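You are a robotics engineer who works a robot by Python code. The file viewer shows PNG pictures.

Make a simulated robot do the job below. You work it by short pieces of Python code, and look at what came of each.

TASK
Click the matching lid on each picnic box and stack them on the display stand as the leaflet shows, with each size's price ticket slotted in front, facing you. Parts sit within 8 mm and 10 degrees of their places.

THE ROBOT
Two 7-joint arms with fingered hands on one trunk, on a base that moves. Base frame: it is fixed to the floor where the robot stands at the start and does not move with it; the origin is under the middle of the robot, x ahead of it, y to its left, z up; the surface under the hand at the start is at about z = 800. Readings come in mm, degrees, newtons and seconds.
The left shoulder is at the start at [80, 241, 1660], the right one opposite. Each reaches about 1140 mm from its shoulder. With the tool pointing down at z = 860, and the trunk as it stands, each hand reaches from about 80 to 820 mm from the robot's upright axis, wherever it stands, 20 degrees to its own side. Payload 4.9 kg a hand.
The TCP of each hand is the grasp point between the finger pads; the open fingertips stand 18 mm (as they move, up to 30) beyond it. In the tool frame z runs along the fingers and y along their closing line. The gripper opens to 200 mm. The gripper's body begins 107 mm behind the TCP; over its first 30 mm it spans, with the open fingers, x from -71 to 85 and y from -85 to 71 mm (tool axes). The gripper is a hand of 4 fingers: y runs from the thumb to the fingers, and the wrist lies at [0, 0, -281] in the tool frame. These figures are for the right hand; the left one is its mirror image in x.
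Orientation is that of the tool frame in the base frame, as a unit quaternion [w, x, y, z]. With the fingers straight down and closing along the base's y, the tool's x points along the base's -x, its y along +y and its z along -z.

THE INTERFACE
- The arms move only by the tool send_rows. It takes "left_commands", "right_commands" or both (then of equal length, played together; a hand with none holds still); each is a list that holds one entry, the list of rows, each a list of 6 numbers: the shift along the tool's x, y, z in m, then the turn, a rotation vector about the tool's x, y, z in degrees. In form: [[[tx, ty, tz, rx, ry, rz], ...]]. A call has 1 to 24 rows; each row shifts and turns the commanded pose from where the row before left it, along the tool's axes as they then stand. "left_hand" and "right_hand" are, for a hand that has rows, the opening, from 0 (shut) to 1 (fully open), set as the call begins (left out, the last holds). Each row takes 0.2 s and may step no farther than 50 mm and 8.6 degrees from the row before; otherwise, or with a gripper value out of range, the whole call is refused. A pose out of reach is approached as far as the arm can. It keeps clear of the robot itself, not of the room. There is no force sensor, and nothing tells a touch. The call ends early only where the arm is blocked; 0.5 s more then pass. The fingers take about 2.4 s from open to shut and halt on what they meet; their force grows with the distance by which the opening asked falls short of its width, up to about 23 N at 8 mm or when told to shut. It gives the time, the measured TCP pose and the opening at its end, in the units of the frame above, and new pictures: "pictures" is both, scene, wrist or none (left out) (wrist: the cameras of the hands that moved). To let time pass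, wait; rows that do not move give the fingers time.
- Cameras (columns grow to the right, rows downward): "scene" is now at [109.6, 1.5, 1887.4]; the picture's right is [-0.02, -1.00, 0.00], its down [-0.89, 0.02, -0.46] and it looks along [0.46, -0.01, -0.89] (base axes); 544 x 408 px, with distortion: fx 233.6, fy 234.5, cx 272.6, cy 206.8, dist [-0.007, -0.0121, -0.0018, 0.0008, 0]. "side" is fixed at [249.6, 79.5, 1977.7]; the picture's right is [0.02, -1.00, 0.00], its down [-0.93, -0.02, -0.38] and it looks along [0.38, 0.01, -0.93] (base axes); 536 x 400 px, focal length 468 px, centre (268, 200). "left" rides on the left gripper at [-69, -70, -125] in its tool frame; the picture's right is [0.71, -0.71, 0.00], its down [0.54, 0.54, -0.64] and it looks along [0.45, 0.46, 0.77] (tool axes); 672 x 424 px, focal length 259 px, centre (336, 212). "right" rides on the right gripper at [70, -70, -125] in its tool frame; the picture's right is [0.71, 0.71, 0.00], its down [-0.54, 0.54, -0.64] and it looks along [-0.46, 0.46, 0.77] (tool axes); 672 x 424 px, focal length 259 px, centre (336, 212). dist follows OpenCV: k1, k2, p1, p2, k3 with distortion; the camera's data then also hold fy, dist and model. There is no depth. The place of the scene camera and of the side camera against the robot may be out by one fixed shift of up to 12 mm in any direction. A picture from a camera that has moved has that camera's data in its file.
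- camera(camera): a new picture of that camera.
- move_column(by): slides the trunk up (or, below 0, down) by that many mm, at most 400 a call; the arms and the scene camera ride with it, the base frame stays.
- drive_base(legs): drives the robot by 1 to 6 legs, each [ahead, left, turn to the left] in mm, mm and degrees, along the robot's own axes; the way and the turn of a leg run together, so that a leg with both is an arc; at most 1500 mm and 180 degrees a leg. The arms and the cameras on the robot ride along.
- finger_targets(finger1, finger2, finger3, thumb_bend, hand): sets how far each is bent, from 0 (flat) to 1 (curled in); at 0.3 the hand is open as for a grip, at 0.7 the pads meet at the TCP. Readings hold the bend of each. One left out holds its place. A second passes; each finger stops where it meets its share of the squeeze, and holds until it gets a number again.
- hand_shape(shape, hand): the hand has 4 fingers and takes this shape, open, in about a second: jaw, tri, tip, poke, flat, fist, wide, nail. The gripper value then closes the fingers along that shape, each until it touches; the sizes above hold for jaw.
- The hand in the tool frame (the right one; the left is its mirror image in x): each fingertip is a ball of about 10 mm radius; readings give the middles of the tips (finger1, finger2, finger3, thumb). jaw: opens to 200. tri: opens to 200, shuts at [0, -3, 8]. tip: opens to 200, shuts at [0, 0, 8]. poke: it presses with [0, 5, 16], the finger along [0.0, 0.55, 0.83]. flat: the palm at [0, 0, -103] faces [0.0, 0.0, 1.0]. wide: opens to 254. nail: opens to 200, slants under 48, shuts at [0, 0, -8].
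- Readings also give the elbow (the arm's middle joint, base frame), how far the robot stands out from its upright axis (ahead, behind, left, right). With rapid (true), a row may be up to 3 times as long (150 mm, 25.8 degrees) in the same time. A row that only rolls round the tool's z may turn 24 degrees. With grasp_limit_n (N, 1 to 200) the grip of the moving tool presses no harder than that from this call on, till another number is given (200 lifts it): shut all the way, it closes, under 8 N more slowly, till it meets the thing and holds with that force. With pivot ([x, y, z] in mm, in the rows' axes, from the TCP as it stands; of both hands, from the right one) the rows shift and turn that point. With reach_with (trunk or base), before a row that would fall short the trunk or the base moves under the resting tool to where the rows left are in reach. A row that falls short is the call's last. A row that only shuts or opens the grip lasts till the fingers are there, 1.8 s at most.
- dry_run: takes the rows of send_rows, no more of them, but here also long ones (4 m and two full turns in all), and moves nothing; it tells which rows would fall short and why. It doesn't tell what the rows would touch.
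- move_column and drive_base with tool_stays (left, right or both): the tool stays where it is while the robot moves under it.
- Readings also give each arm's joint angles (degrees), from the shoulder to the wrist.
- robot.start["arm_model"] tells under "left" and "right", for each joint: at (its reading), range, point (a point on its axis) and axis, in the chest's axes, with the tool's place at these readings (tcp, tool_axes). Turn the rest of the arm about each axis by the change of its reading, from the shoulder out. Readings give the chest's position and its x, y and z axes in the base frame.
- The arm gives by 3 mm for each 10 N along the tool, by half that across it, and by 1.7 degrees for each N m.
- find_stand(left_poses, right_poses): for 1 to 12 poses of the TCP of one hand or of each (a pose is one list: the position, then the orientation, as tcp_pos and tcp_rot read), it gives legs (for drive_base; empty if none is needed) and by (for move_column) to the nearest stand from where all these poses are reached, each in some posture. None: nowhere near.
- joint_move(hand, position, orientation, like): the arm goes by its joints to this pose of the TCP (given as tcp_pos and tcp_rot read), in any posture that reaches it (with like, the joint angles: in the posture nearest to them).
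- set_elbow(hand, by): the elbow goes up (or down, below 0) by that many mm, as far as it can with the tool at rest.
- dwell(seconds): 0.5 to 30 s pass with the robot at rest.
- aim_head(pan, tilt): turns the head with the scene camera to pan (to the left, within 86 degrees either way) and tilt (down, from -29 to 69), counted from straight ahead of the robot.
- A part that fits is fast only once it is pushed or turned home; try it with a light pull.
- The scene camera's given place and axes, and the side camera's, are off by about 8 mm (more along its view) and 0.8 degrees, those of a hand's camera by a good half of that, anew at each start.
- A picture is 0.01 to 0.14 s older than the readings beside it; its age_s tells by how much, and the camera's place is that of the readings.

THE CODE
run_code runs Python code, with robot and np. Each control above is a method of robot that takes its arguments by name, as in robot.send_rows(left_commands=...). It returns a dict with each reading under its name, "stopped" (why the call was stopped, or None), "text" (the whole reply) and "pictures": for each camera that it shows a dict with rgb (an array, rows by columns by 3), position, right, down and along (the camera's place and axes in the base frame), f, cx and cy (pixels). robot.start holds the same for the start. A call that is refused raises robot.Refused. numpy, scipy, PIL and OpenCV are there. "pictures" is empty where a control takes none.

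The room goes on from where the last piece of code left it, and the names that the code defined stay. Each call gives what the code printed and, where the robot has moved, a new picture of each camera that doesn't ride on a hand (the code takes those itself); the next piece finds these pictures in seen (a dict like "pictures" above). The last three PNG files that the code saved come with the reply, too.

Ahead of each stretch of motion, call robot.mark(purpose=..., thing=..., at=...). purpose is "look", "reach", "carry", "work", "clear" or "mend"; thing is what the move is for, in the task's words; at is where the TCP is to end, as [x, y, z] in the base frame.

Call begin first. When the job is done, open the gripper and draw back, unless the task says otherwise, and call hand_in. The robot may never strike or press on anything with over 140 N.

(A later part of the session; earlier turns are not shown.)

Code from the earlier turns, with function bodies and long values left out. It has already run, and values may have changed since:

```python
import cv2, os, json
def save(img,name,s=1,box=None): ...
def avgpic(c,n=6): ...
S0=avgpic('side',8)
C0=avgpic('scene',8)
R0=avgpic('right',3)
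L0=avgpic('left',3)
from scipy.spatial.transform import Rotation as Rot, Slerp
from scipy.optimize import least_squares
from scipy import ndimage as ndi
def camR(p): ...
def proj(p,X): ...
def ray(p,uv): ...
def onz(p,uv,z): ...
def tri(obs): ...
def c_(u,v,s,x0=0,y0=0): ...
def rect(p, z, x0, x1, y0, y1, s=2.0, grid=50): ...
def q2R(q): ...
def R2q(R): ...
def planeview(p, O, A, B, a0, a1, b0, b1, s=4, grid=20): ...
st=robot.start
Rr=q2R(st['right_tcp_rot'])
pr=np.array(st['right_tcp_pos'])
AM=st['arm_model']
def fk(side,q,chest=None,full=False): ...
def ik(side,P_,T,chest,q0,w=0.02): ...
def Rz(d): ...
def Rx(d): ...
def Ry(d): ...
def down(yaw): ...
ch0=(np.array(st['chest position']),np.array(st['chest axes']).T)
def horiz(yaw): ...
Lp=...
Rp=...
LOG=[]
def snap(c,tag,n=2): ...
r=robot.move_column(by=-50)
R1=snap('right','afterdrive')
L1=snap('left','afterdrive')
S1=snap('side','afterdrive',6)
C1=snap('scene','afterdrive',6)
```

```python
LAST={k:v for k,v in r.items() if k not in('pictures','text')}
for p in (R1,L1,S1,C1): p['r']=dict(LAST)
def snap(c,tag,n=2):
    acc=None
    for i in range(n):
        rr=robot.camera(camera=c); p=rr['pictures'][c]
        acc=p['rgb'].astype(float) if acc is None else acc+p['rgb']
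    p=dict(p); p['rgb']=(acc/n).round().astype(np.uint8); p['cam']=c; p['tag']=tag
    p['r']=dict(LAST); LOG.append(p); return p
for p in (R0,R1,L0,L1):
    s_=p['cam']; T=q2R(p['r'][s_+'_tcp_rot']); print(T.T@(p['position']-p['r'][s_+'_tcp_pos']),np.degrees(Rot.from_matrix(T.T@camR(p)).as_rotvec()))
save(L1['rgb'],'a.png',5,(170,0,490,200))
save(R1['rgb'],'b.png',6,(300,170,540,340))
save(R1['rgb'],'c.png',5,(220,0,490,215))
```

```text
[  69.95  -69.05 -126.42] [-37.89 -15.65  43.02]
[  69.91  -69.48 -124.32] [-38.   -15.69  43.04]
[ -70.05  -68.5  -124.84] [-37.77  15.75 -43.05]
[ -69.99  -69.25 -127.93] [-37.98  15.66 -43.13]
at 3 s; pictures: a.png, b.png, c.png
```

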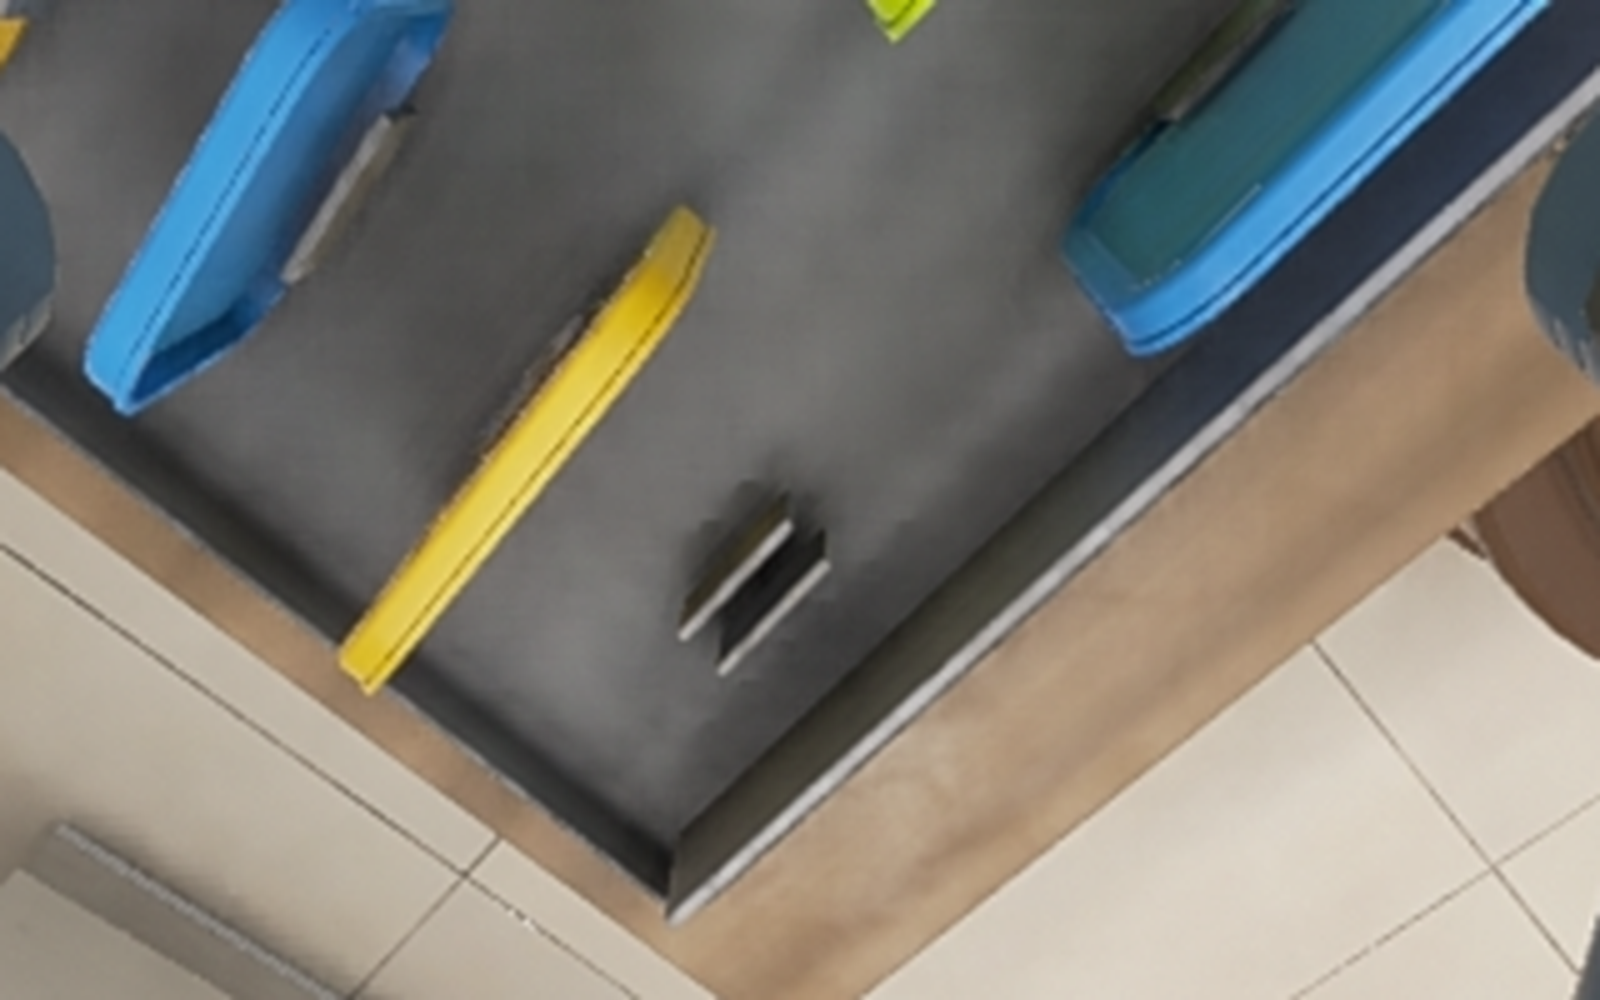

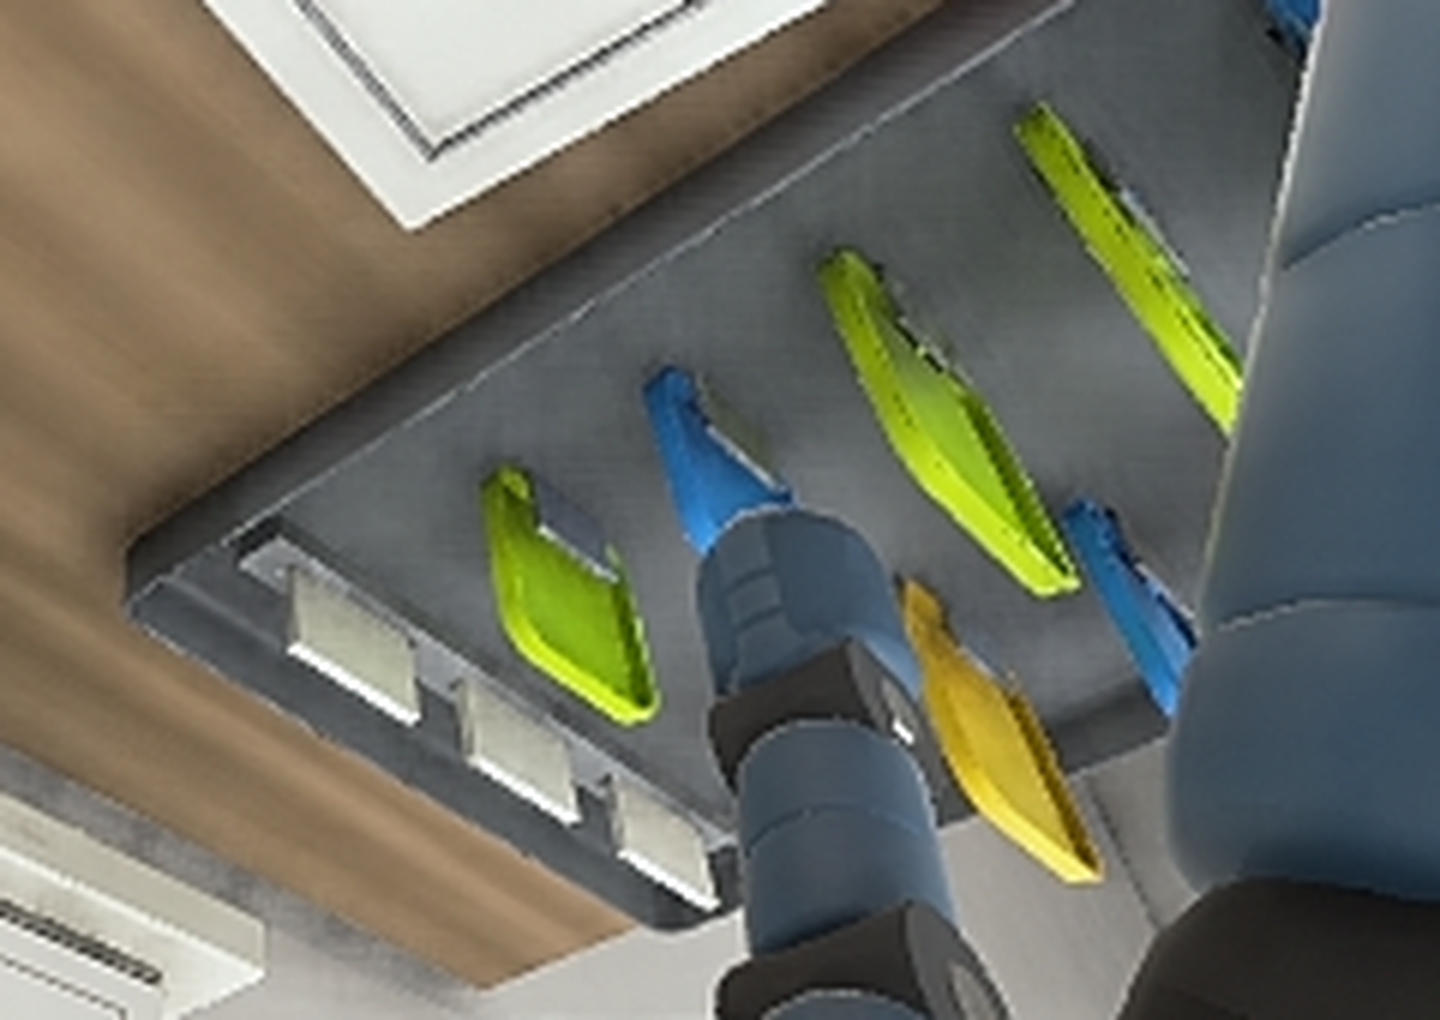

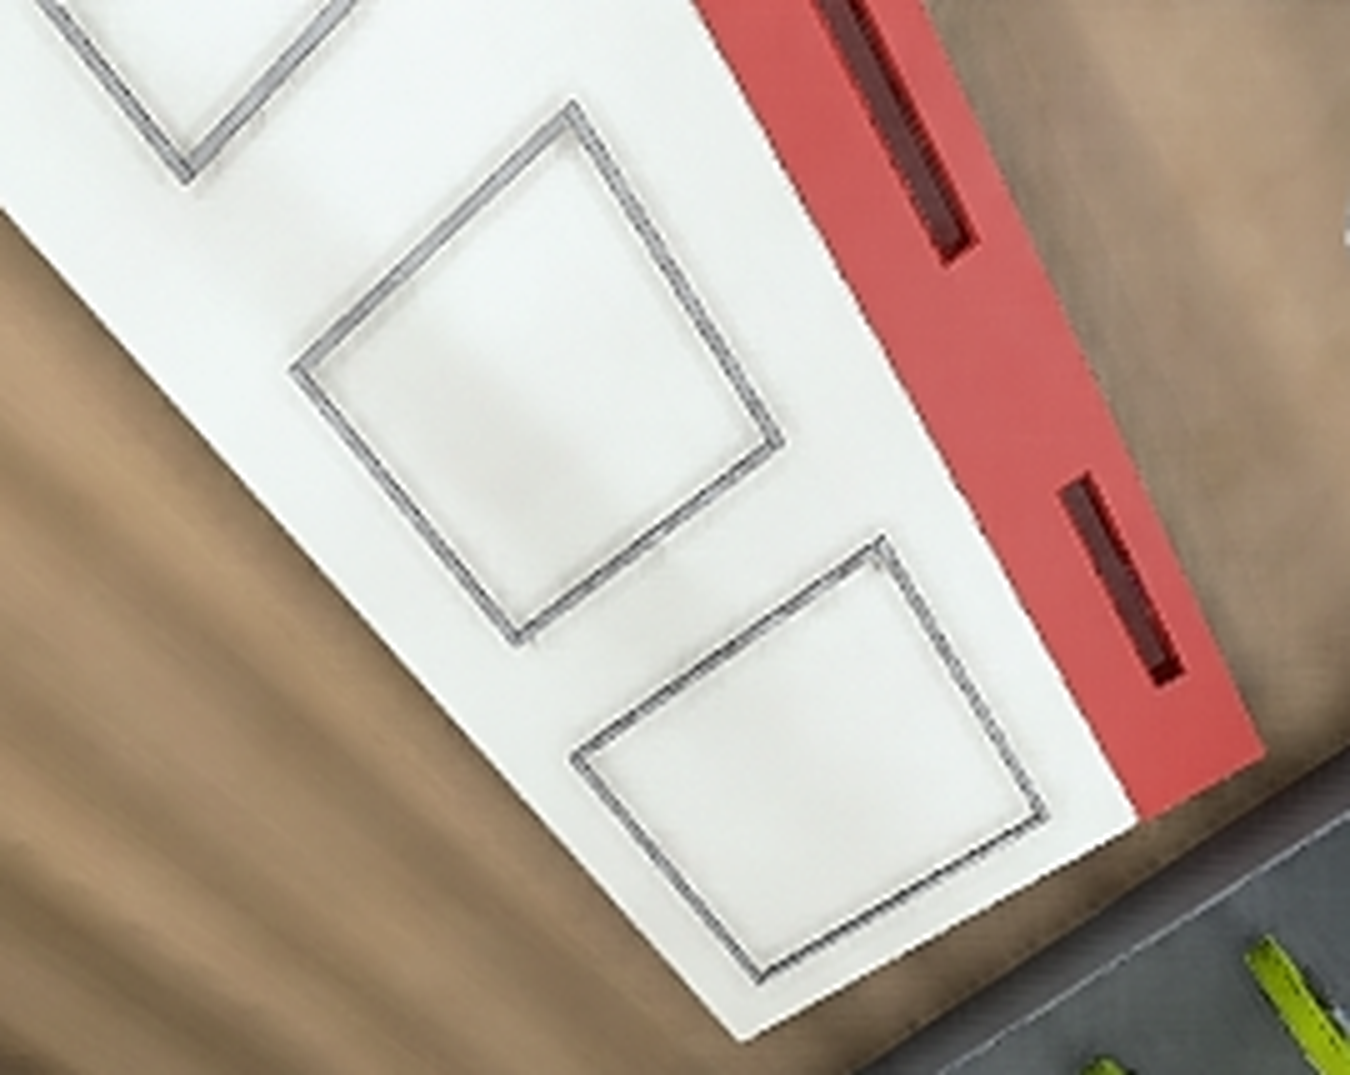

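```python
def keep(r):
    global LAST
    LAST={k:v for k,v in r.items() if k not in('pictures','text')}
    return r
robot.mark(purpose='reach',thing='small blue picnic box',at=[650,-211,835])
r=keep(robot.finger_targets(finger1=1.0,finger3=1.0,finger2=0.53,thumb_bend=0.53,hand='right'))
print(r['text'])
R2=snap('right','curl'); S2=snap('side','curl',4)
save(R2['rgb'],'a.png',2); save(S2['rgb'],'b.png',8,(170,100,330,270))
```

```text
time_s: 5.4
left_tcp_pos: [615.8, 560.2, 1014.3]
left_tcp_rot: [-0.001, 0.084, 0.996, -0.002]
left_grip_width: 199.7
left_shape: jaw
left_bend: [0.3, 0.3, 0.3, 0.3]
left_fingertips: [[-110.2, 0.5, 7.6], [0.3, 109.9, 7.0], [109.4, 0.4, 7.8], [0.8, -110.5, 7.9]]
left_joint angles: [26.4, 2.6, 3.8, 111.9, -0.1, -114.4, 59.7]
left_elbow: [243.5, 421.4, 1166.0]
right_tcp_pos: [652.8, 132.2, 1016.5]
right_tcp_rot: [-0.001, 0.085, 0.996, -0.001]
right_grip_width: 48.6
right_shape: fingers
right_bend: [0.6, 0.5, 0.6, 0.53]
right_fingertips: [[35.9, 0.2, 9.1], [0.0, 58.4, 11.1], [-36.2, 0.1, 9.0], [0.1, -51.9, 8.3]]
right_joint angles: [-43.0, 18.7, 16.1, 91.8, -5.4, -109.6, -64.1]
right_elbow: [262.4, 13.2, 1199.1]
trunk travel left (down, up): [-628.0, 212.0]
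robot x, y, heading: [64.5, 175.4, -9.7]
stands out: [670.0, 300.0, 591.0, 349.0]
chest position: [73.6, 177.0, 1610.9]
chest axes: [[0.9858, -0.1679, -0.0031], [0.1679, 0.9858, -0.0015], [0.0033, 0.001, 1.0]]
head pan, tilt: [-1.0, 62.7]
at 5 s; pictures: scene, side, a.png, b.png
```

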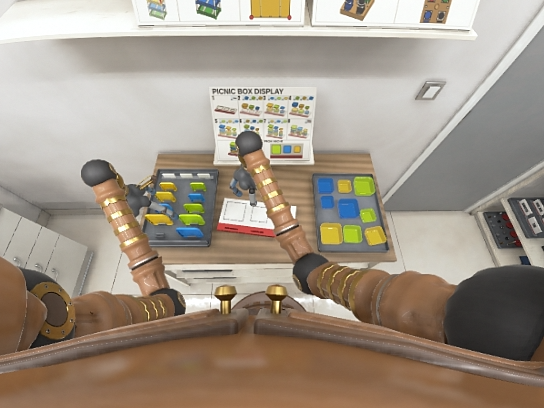

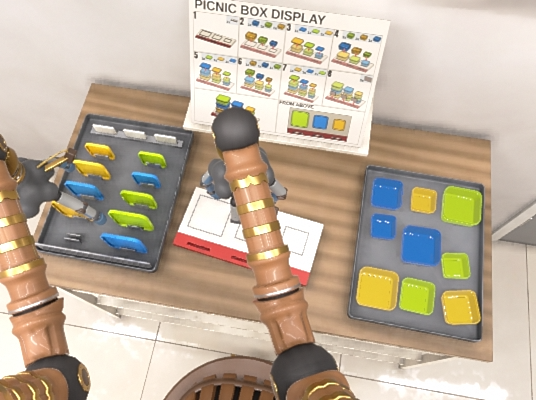

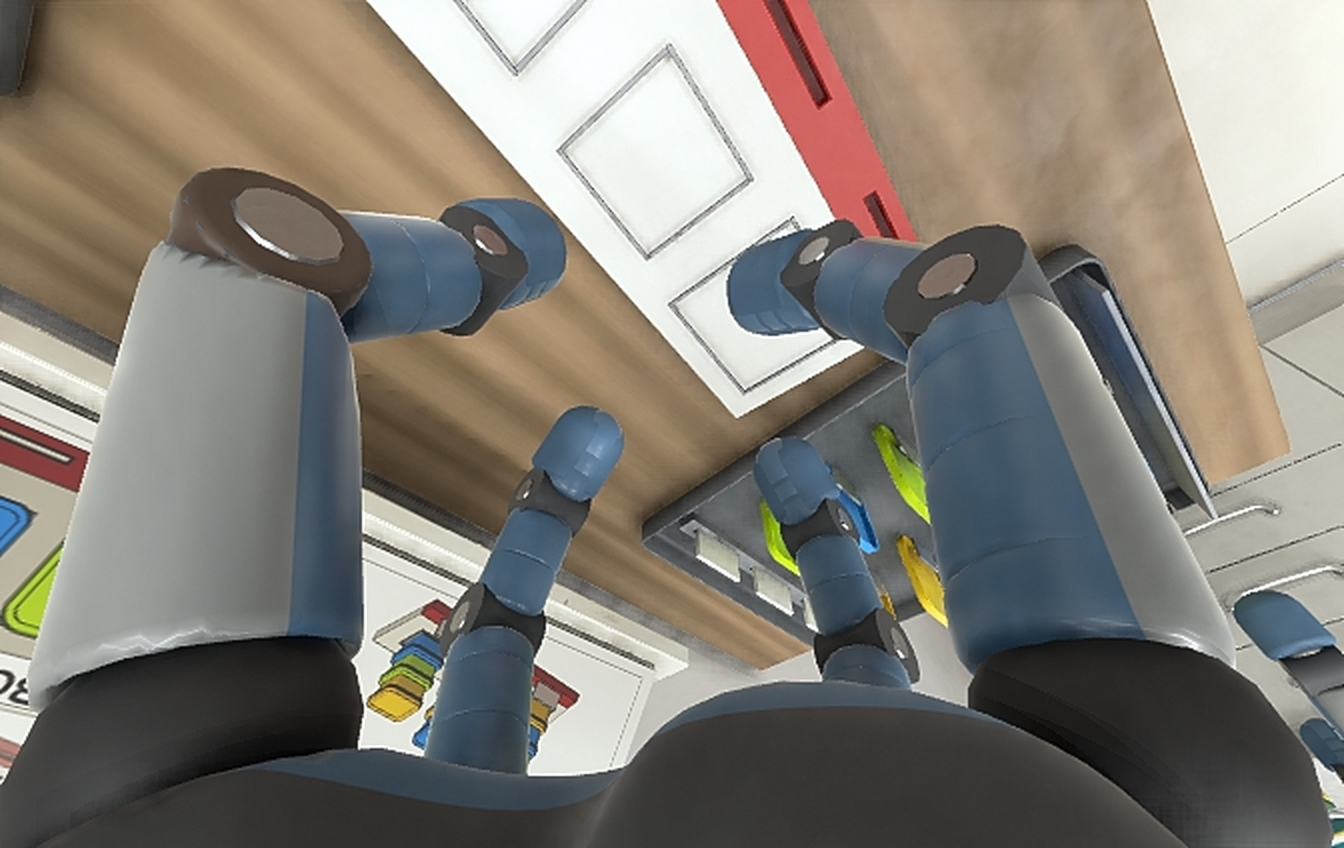

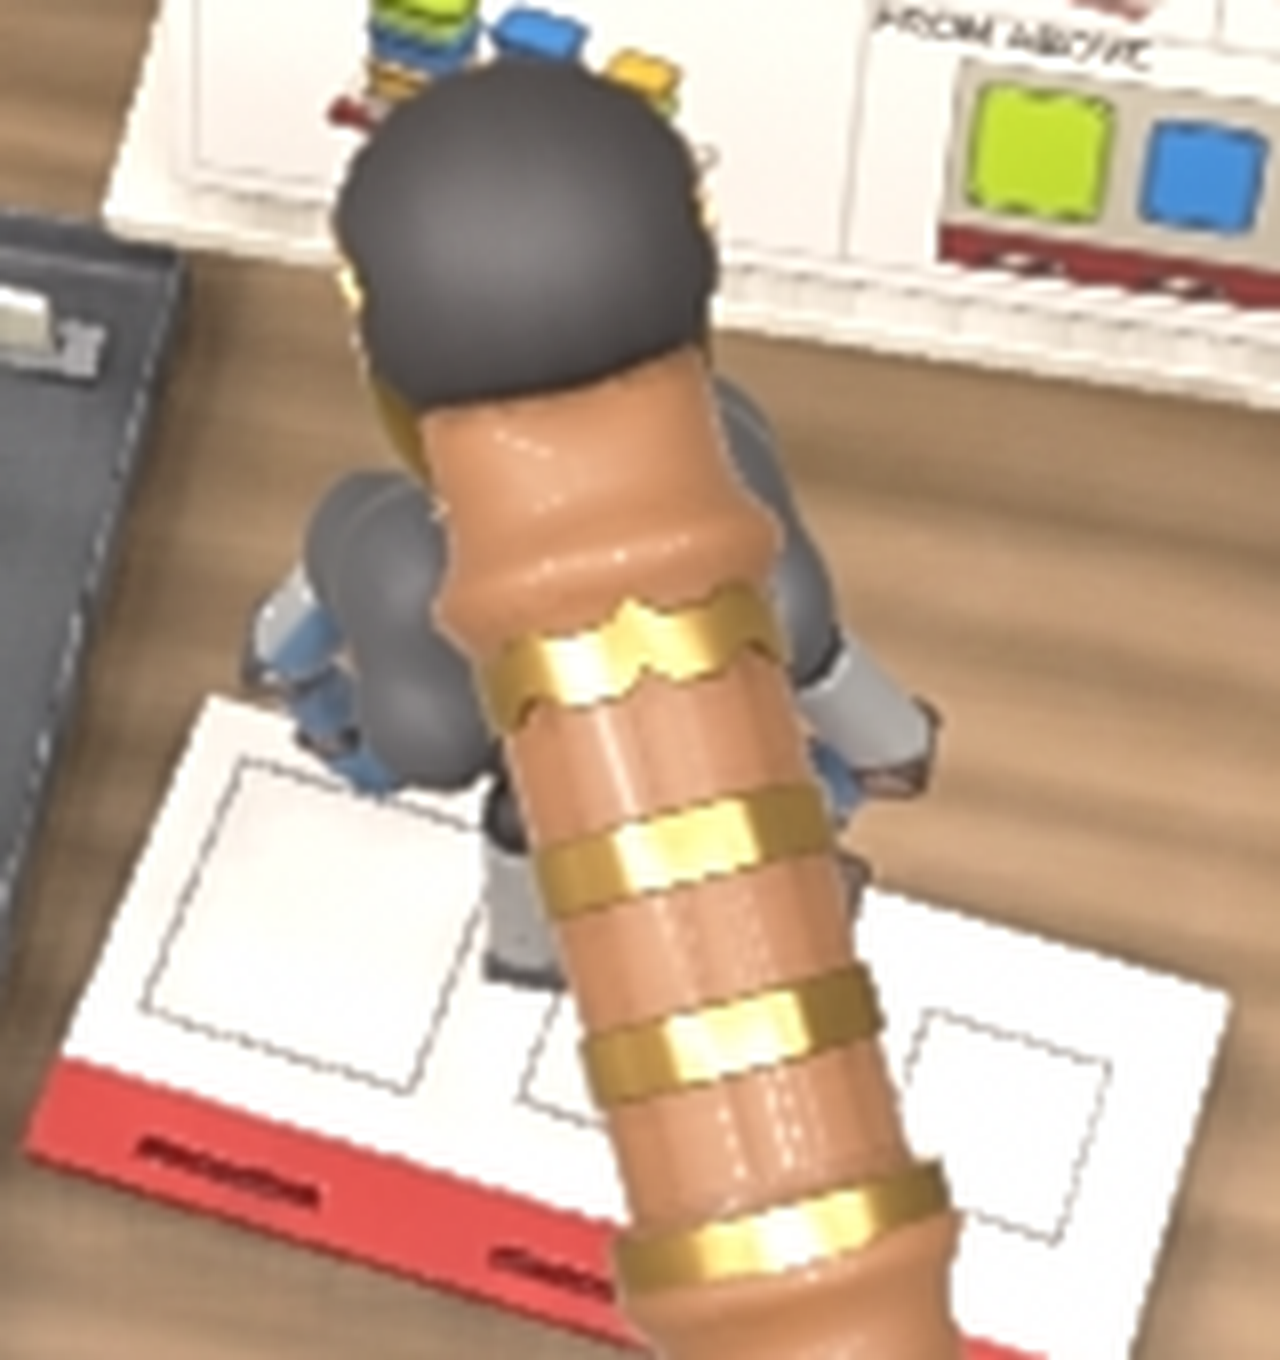

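```python
R3=snap('right','curl2')
print(np.abs(R3['rgb'].astype(int)-R2['rgb']).mean())
rr=robot.dry_run(right_commands=[[[0,0,0,0,0,0]]]); print(rr['text']); print(rr.keys())
save(R3['rgb'],'a.png',2)
T=q2R(LAST['right_tcp_rot']); 
save(planeview(R3,LAST['right_tcp_pos'],T[:,0],T[:,2],-20,150,-130,40,5),'b.png')
save(planeview(R3,LAST['right_tcp_pos'],-T[:,1],T[:,2],-20,150,-130,40,5),'c.png')
```

```text
6.0333487758310875
every row is in reach
right fingertips at the last pose, as now bent (base frame): [[617.0, 138.0, 1008.0], [662.0, 189.0, 1006.0], [687.0, 126.0, 1008.0], [643.0, 80.0, 1009.0]]
dict_keys(['stopped', 'text', 'every row is in reach', 'right fingertips at the last pose, as now bent (base frame)', 'pictures'])
at 5 s; pictures: scene, side, a.png, b.png, c.png
```

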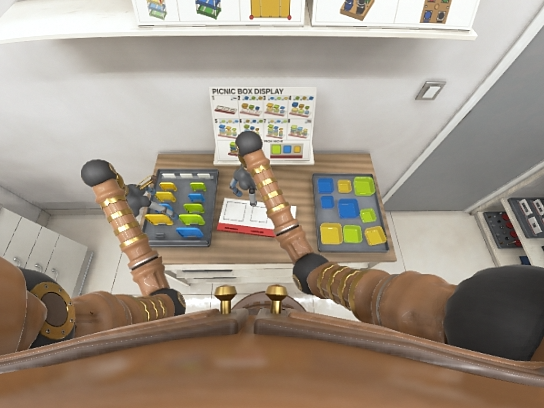

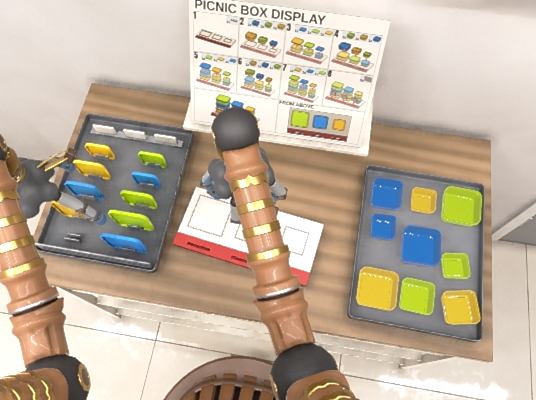

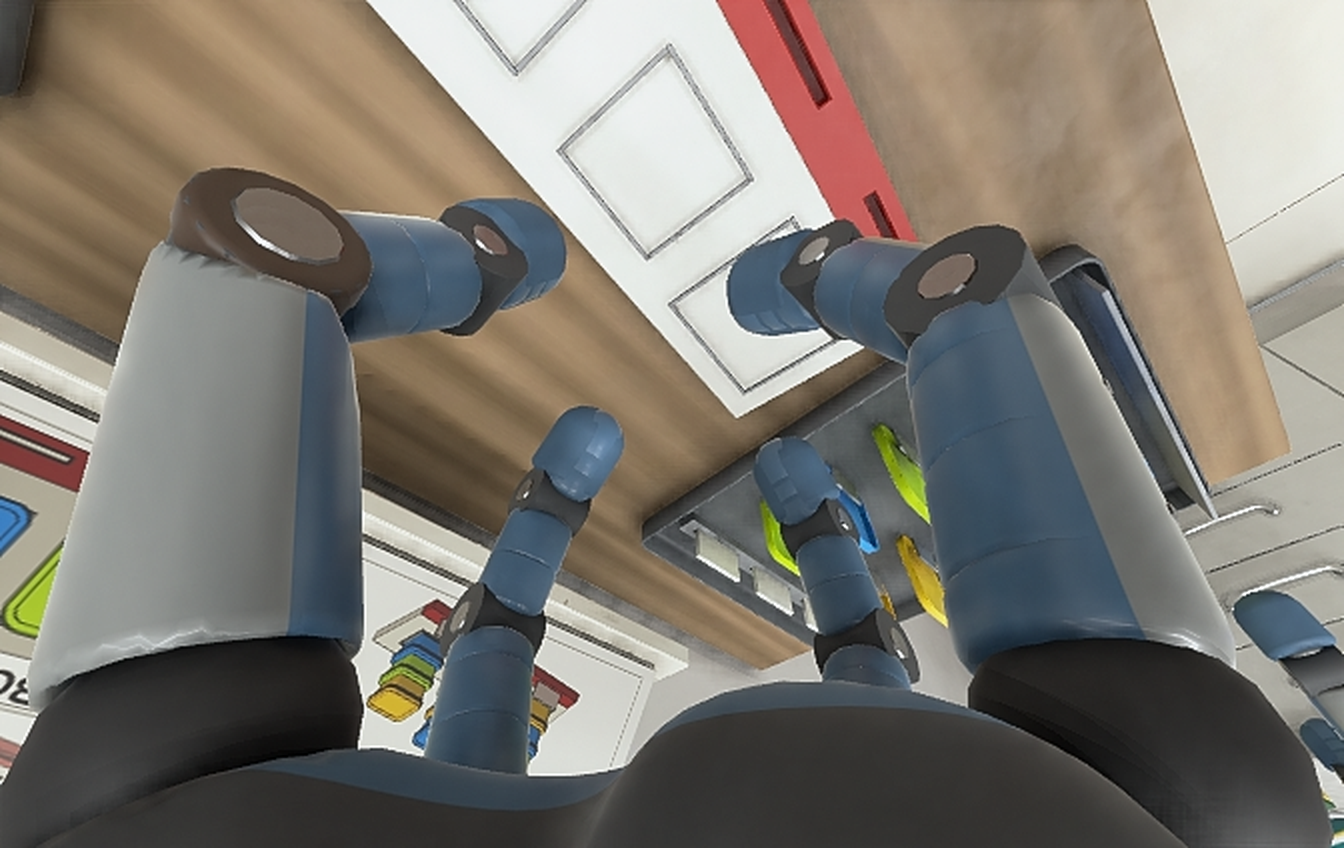

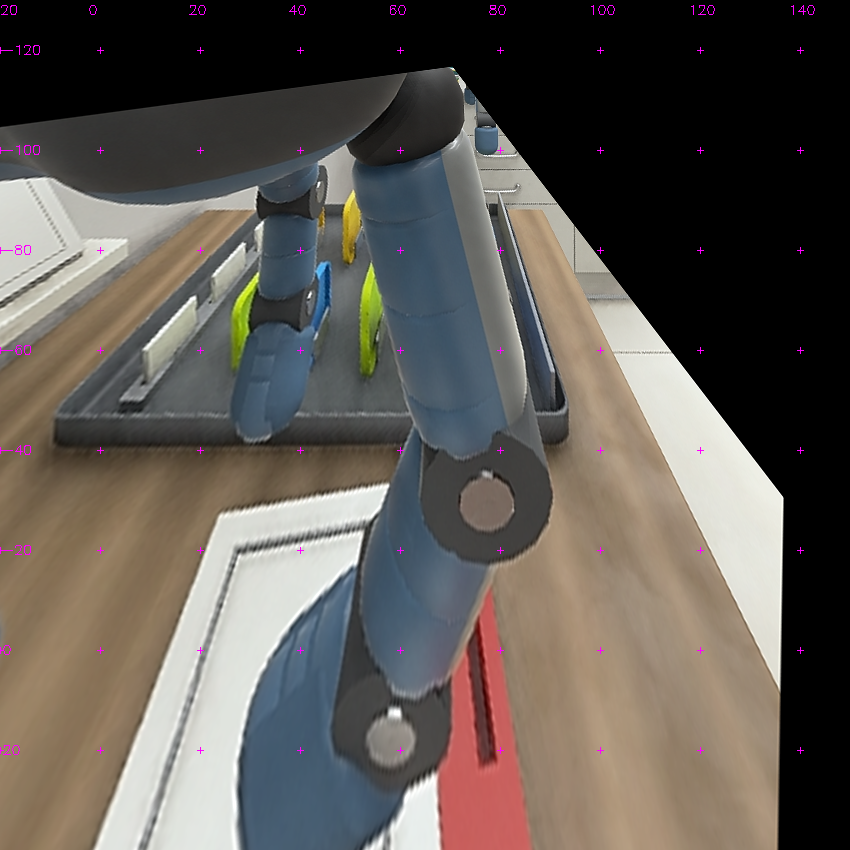

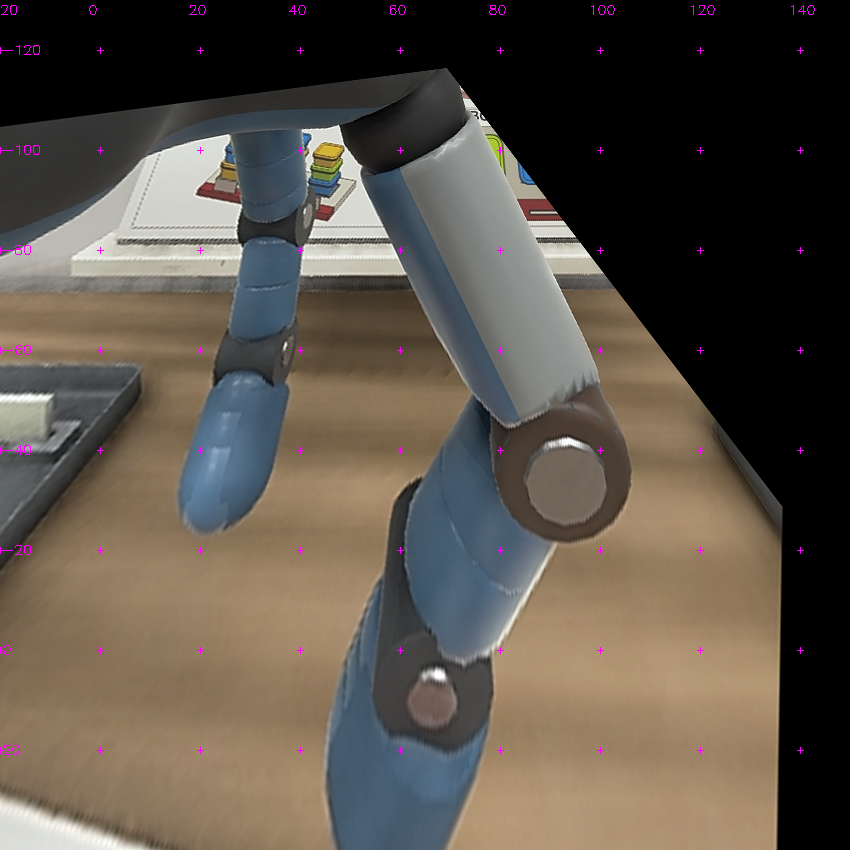

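```python
CAMOFF={'right':np.array([70,-69.5,-125.]),'left':np.array([-70,-69.5,-125.])}
def meas(side): return np.array(LAST[side+'_tcp_pos']),q2R(LAST[side+'_tcp_rot'])
CMD={s_:meas(s_) for s_ in('left','right')}
def path(start,wps,v=44,w=7.6,blend=35,vend=None,nmin=2,acc=16):
    """poses for rows, through waypoints (p,R) with rounded corners and eased ends"""
    pts=[start]+[(np.array(p,float),R) for p,R in wps]
    dense=[];seg=[]
    for (p0,R0_),(p1,R1_) in zip(pts[:-1],pts[1:]):
        ang=np.degrees(Rot.from_matrix(R0_.T@R1_).magnitude())
        L=max(np.linalg.norm(p1-p0),ang*v/w,1e-3); seg.append(L)
    s=np.r_[0,np.cumsum(seg)]; N=max(int(s[-1])*2,20); ss=np.linspace(0,s[-1],N)
    Pp=np.array([np.interp(ss,s,[p[i] for p,_ in pts]) for i in range(3)]).T
    Q=Slerp(s,Rot.from_matrix([R for _,R in pts]))(np.clip(ss,0,s[-1])).as_quat()
    for i in range(1,N):
        if Q[i]@Q[i-1]<0: Q[i]*=-1
    if len(pts)>2 and blend>0:
        k=int(min(blend,seg[0],seg[-1])/(ss[1]-ss[0]))
        if k>0:
            def sm(A):
                Ap=np.r_[2*A[0]-A[k:0:-1],A,2*A[-1]-A[-2:-k-2:-1]]
                return ndi.uniform_filter1d(Ap,2*k+1,axis=0)[k:-k]
            Pp=sm(Pp);Q=sm(Q)
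    return ss,Pp,Q/np.linalg.norm(Q,axis=1)[:,None]
def nrows(ss,v=44,acc=16,nmin=2):
    n=nmin
    while np.minimum(np.minimum(np.arange(1,n+1),np.arange(n,0,-1))*acc,v).sum()<ss[-1]: n+=1
    return n
def sample(pa,n,v=44,acc=16):
    ss,Pp,Q=pa
    st_=np.minimum(np.minimum(np.arange(1,n+1),np.arange(n,0,-1))*acc,v).astype(float)
    t=np.cumsum(st_)/st_.sum()*ss[-1]
    return [(np.array([np.interp(x,ss,Pp[:,i]) for i in range(3)]),Rot.from_quat([np.interp(x,ss,Q[:,i]) for i in range(4)]).as_matrix()) for x in t]
def torows(start,poses):
    rows=[];p,R=start
    for p1,R1_ in poses:
        rows.append([float(x) for x in np.r_[R.T@(p1-p)/1000,np.degrees(Rot.from_matrix(R.T@R1_).as_rotvec())]]); p,R=p1,R1_
    return rows
def status(sides=('left','right')):
    for s_ in sides:
        p,R=meas(s_); pc,Rc=CMD[s_]
        print(s_,'t',LAST['time_s'],'pos',p,'err',p-pc,'rot err',np.degrees(Rot.from_matrix(R@Rc.T).as_rotvec()),'w',LAST[s_+'_grip_width'],LAST[s_+'_shape'],'bend',LAST[s_+'_bend'],'\n   tips',LAST[s_+'_fingertips'],'q',LAST[s_+'_joint angles'],'chest z',LAST['chest position'][2])
def go(left=None,right=None,lh=None,rh=None,v=44,acc=16,w=7.6,blend=35,nmin=2,dry=False,quiet=False,**kw):
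    W={s_:x for s_,x in(('left',left),('right',right)) if x is not None}
    PA={s_:path(CMD[s_],x,v,w,blend) for s_,x in W.items()}
    n=max(nrows(pa[0],v,acc,nmin) for pa in PA.values())
    PS={s_:sample(pa,n,v,acc) for s_,pa in PA.items()}
    RW={s_:torows(CMD[s_],ps) for s_,ps in PS.items()}
    if dry:
        k=max(1,int(np.ceil(n/24)))
        a={s_+'_commands':[torows(CMD[s_],ps[(n-1)%k::k])] for s_,ps in PS.items()}
        print(n,'rows:',robot.dry_run(**a)['text']); return PS
    for i in range(0,n,24):
        a={s_+'_commands':[rw[i:i+24]] for s_,rw in RW.items()}
        if i==0:
            if lh is not None: a['left_hand']=float(lh)
            if rh is not None: a['right_hand']=float(rh)
        r=keep(robot.send_rows(**a,**kw))
        for s_ in W: CMD[s_]=PS[s_][min(i+24,n)-1]
        if r['stopped']:
            print('STOPPED',r['stopped'],r['text']); 
            for s_ in W: CMD[s_]=meas(s_)
            raise RuntimeError('stopped')
    if not quiet: status(list(W))
    return r
go(right=[([655,-200,960],down(85))],dry=True)
r=go(right=[([655,-200,960],down(85))])
R4=snap('right','overS'); S4=snap('side','overS',4); C4=snap('scene','overS',4)
save(R4['rgb'],'a.png',2); save(S4['rgb'],'b.png',3)
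```

```text
10 rows: every row is in reach
right fingertips at the last pose, as now bent (base frame): [[619.0, -197.0, 952.0], [660.0, -142.0, 950.0], [691.0, -203.0, 952.0], [650.0, -253.0, 953.0]]
right t 7.9 pos [ 655.2 -200.6  959.2] err [ 0.2 -0.6 -0.8] rot err [0.01 0.23 0.3 ] w 40.0 fingers bend [0.75, 0.53, 0.75, 0.53] 
   tips [[6.7, 0.1, -6.8], [-0.2, 51.4, 8.3], [-7.1, -0.2, -6.6], [0.1, -52.2, 7.6]] q [-16.9, 15.2, 25.4, 89.4, -6.6, -103.1, -104.1] chest z 1609.8
at 8 s; pictures: scene, side, a.png, b.png
```

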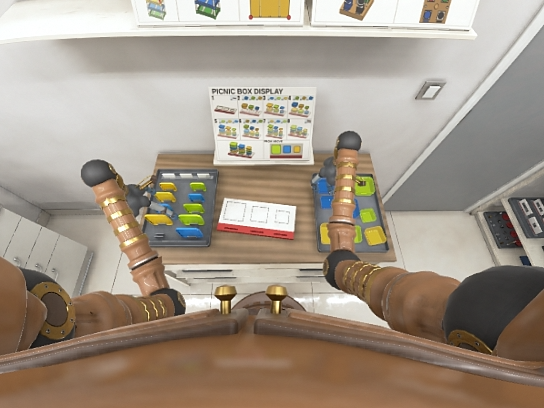

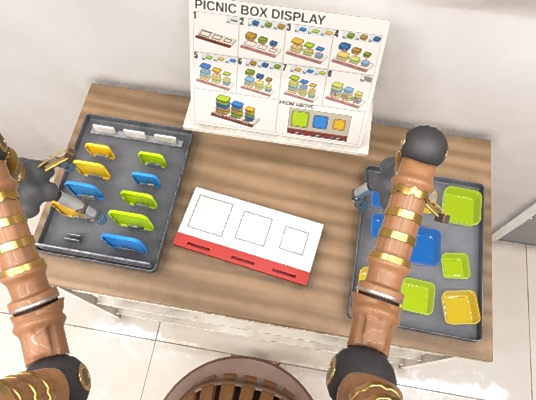

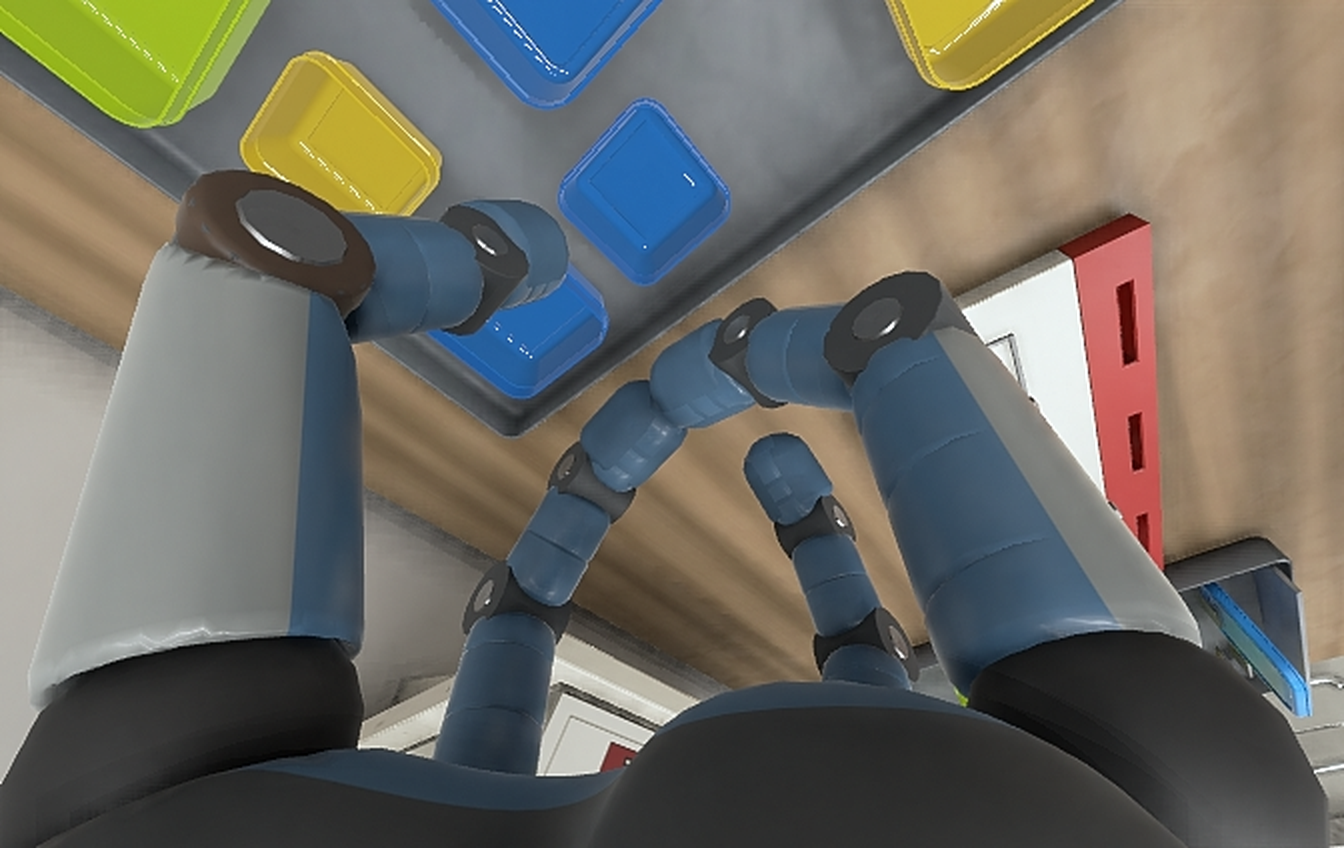

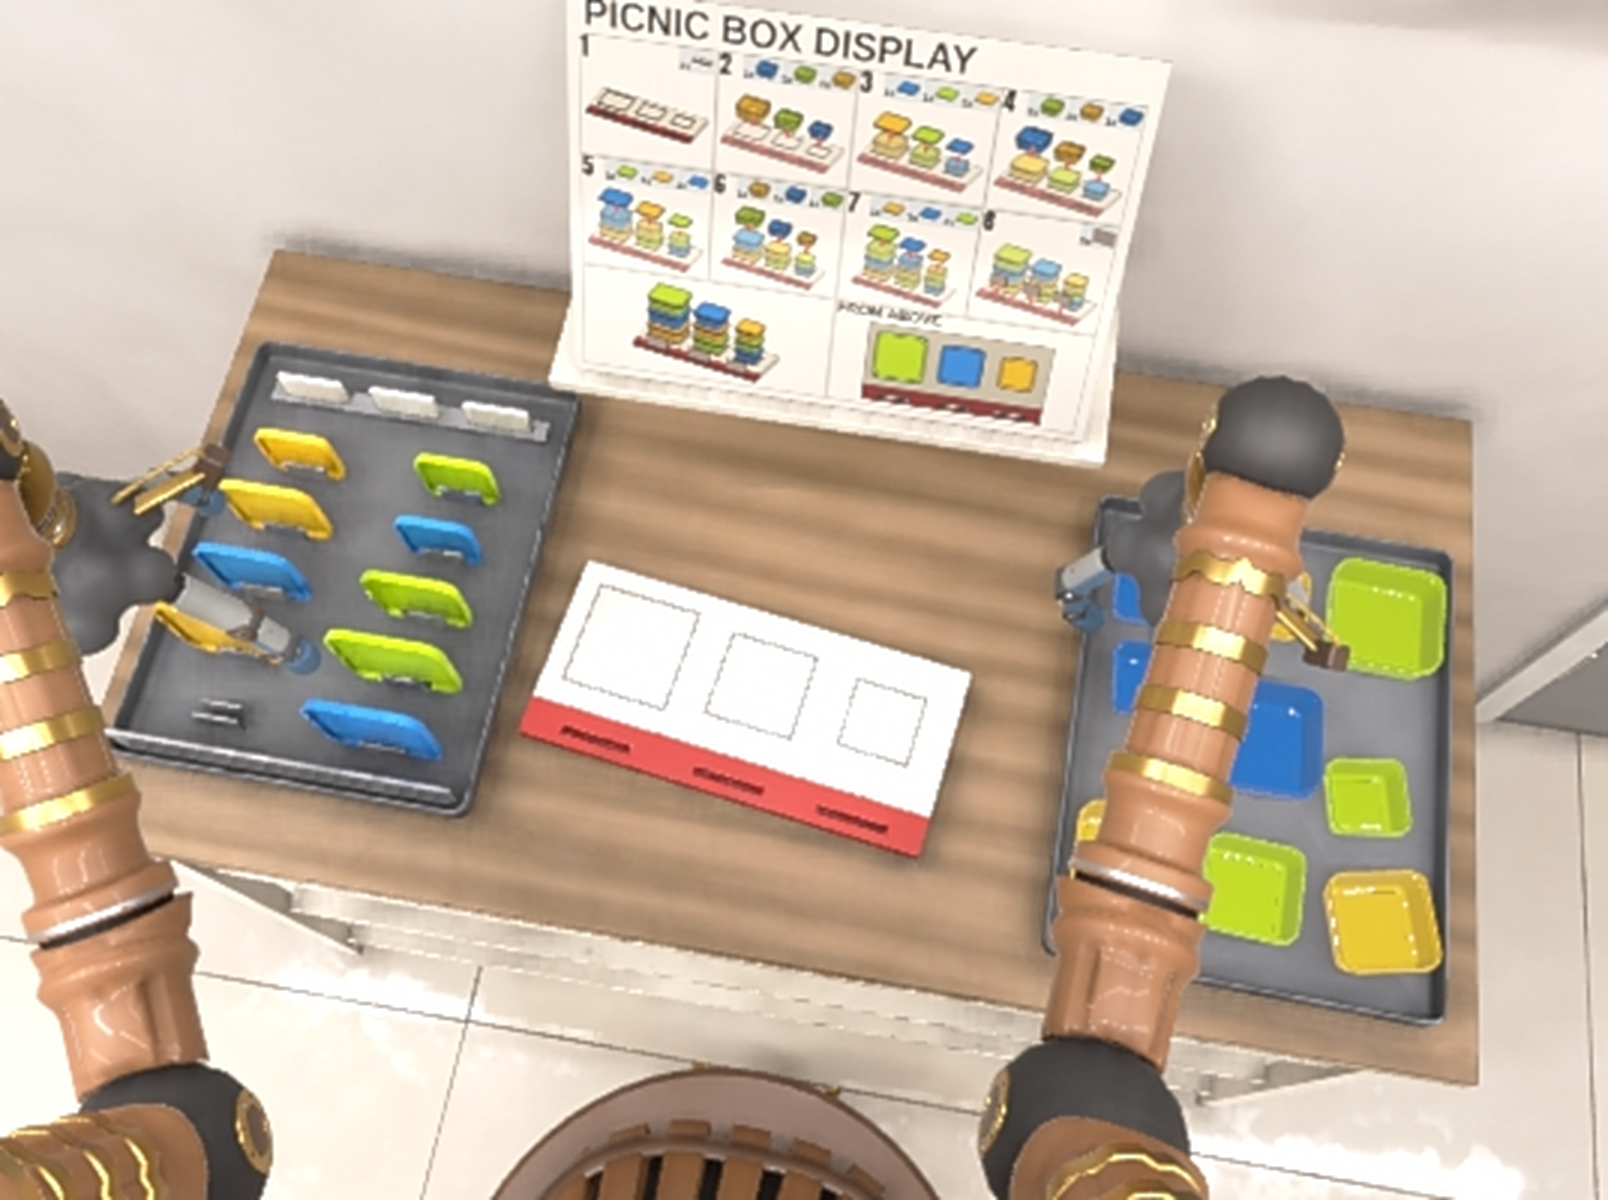

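```python
for p in LOG:
    if p['cam'] in('left','right'):
        s_=p['cam']; T=q2R(p['r'][s_+'_tcp_rot']); print(s_,p['tag'],p['position'],T.T@(p['position']-p['r'][s_+'_tcp_pos']),np.degrees(Rot.from_matrix(T.T@camR(p)).as_rotvec()))
print(R4['position'],CMD['right'][1].T@(R4['position']-CMD['right'][0]))
save(R4['rgb'],'a.png',5,(100,0,400,230))
save(R4['rgb'],'b.png',5,(420,0,672,370))
save(S4['rgb'],'c.png',9,(165,175,335,295))
```

```text
right start [ 515.2  -14.8 1192.1] [  69.95  -69.05 -126.42] [-37.89 -15.65  43.02]
left start [ 546.5  400.4 1190. ] [ -70.05  -68.5  -124.84] [-37.77  15.75 -43.05]
right afterdrive [ 573.9   76.8 1142. ] [  69.91  -69.48 -124.32] [-38.   -15.69  43.04]
left afterdrive [ 673.4  480.8 1142.7] [ -69.99  -69.25 -127.93] [-37.98  15.66 -43.13]
right curl [ 572.9   76.7 1142.5] [  69.57  -68.51 -125.73] [-37.93 -15.61  43.11]
right curl2 [ 572.9   76.7 1142.5] [  69.57  -68.51 -125.73] [-37.93 -15.61  43.11]
right overS [ 580.9 -264.8 1084.3] [  69.29  -70.09 -124.81] [-38.   -15.87  43.25]
[ 580.9 -264.8 1084.3] [  68.17  -71.01 -124.3 ]
at 8 s; pictures: a.png, b.png, c.png
```

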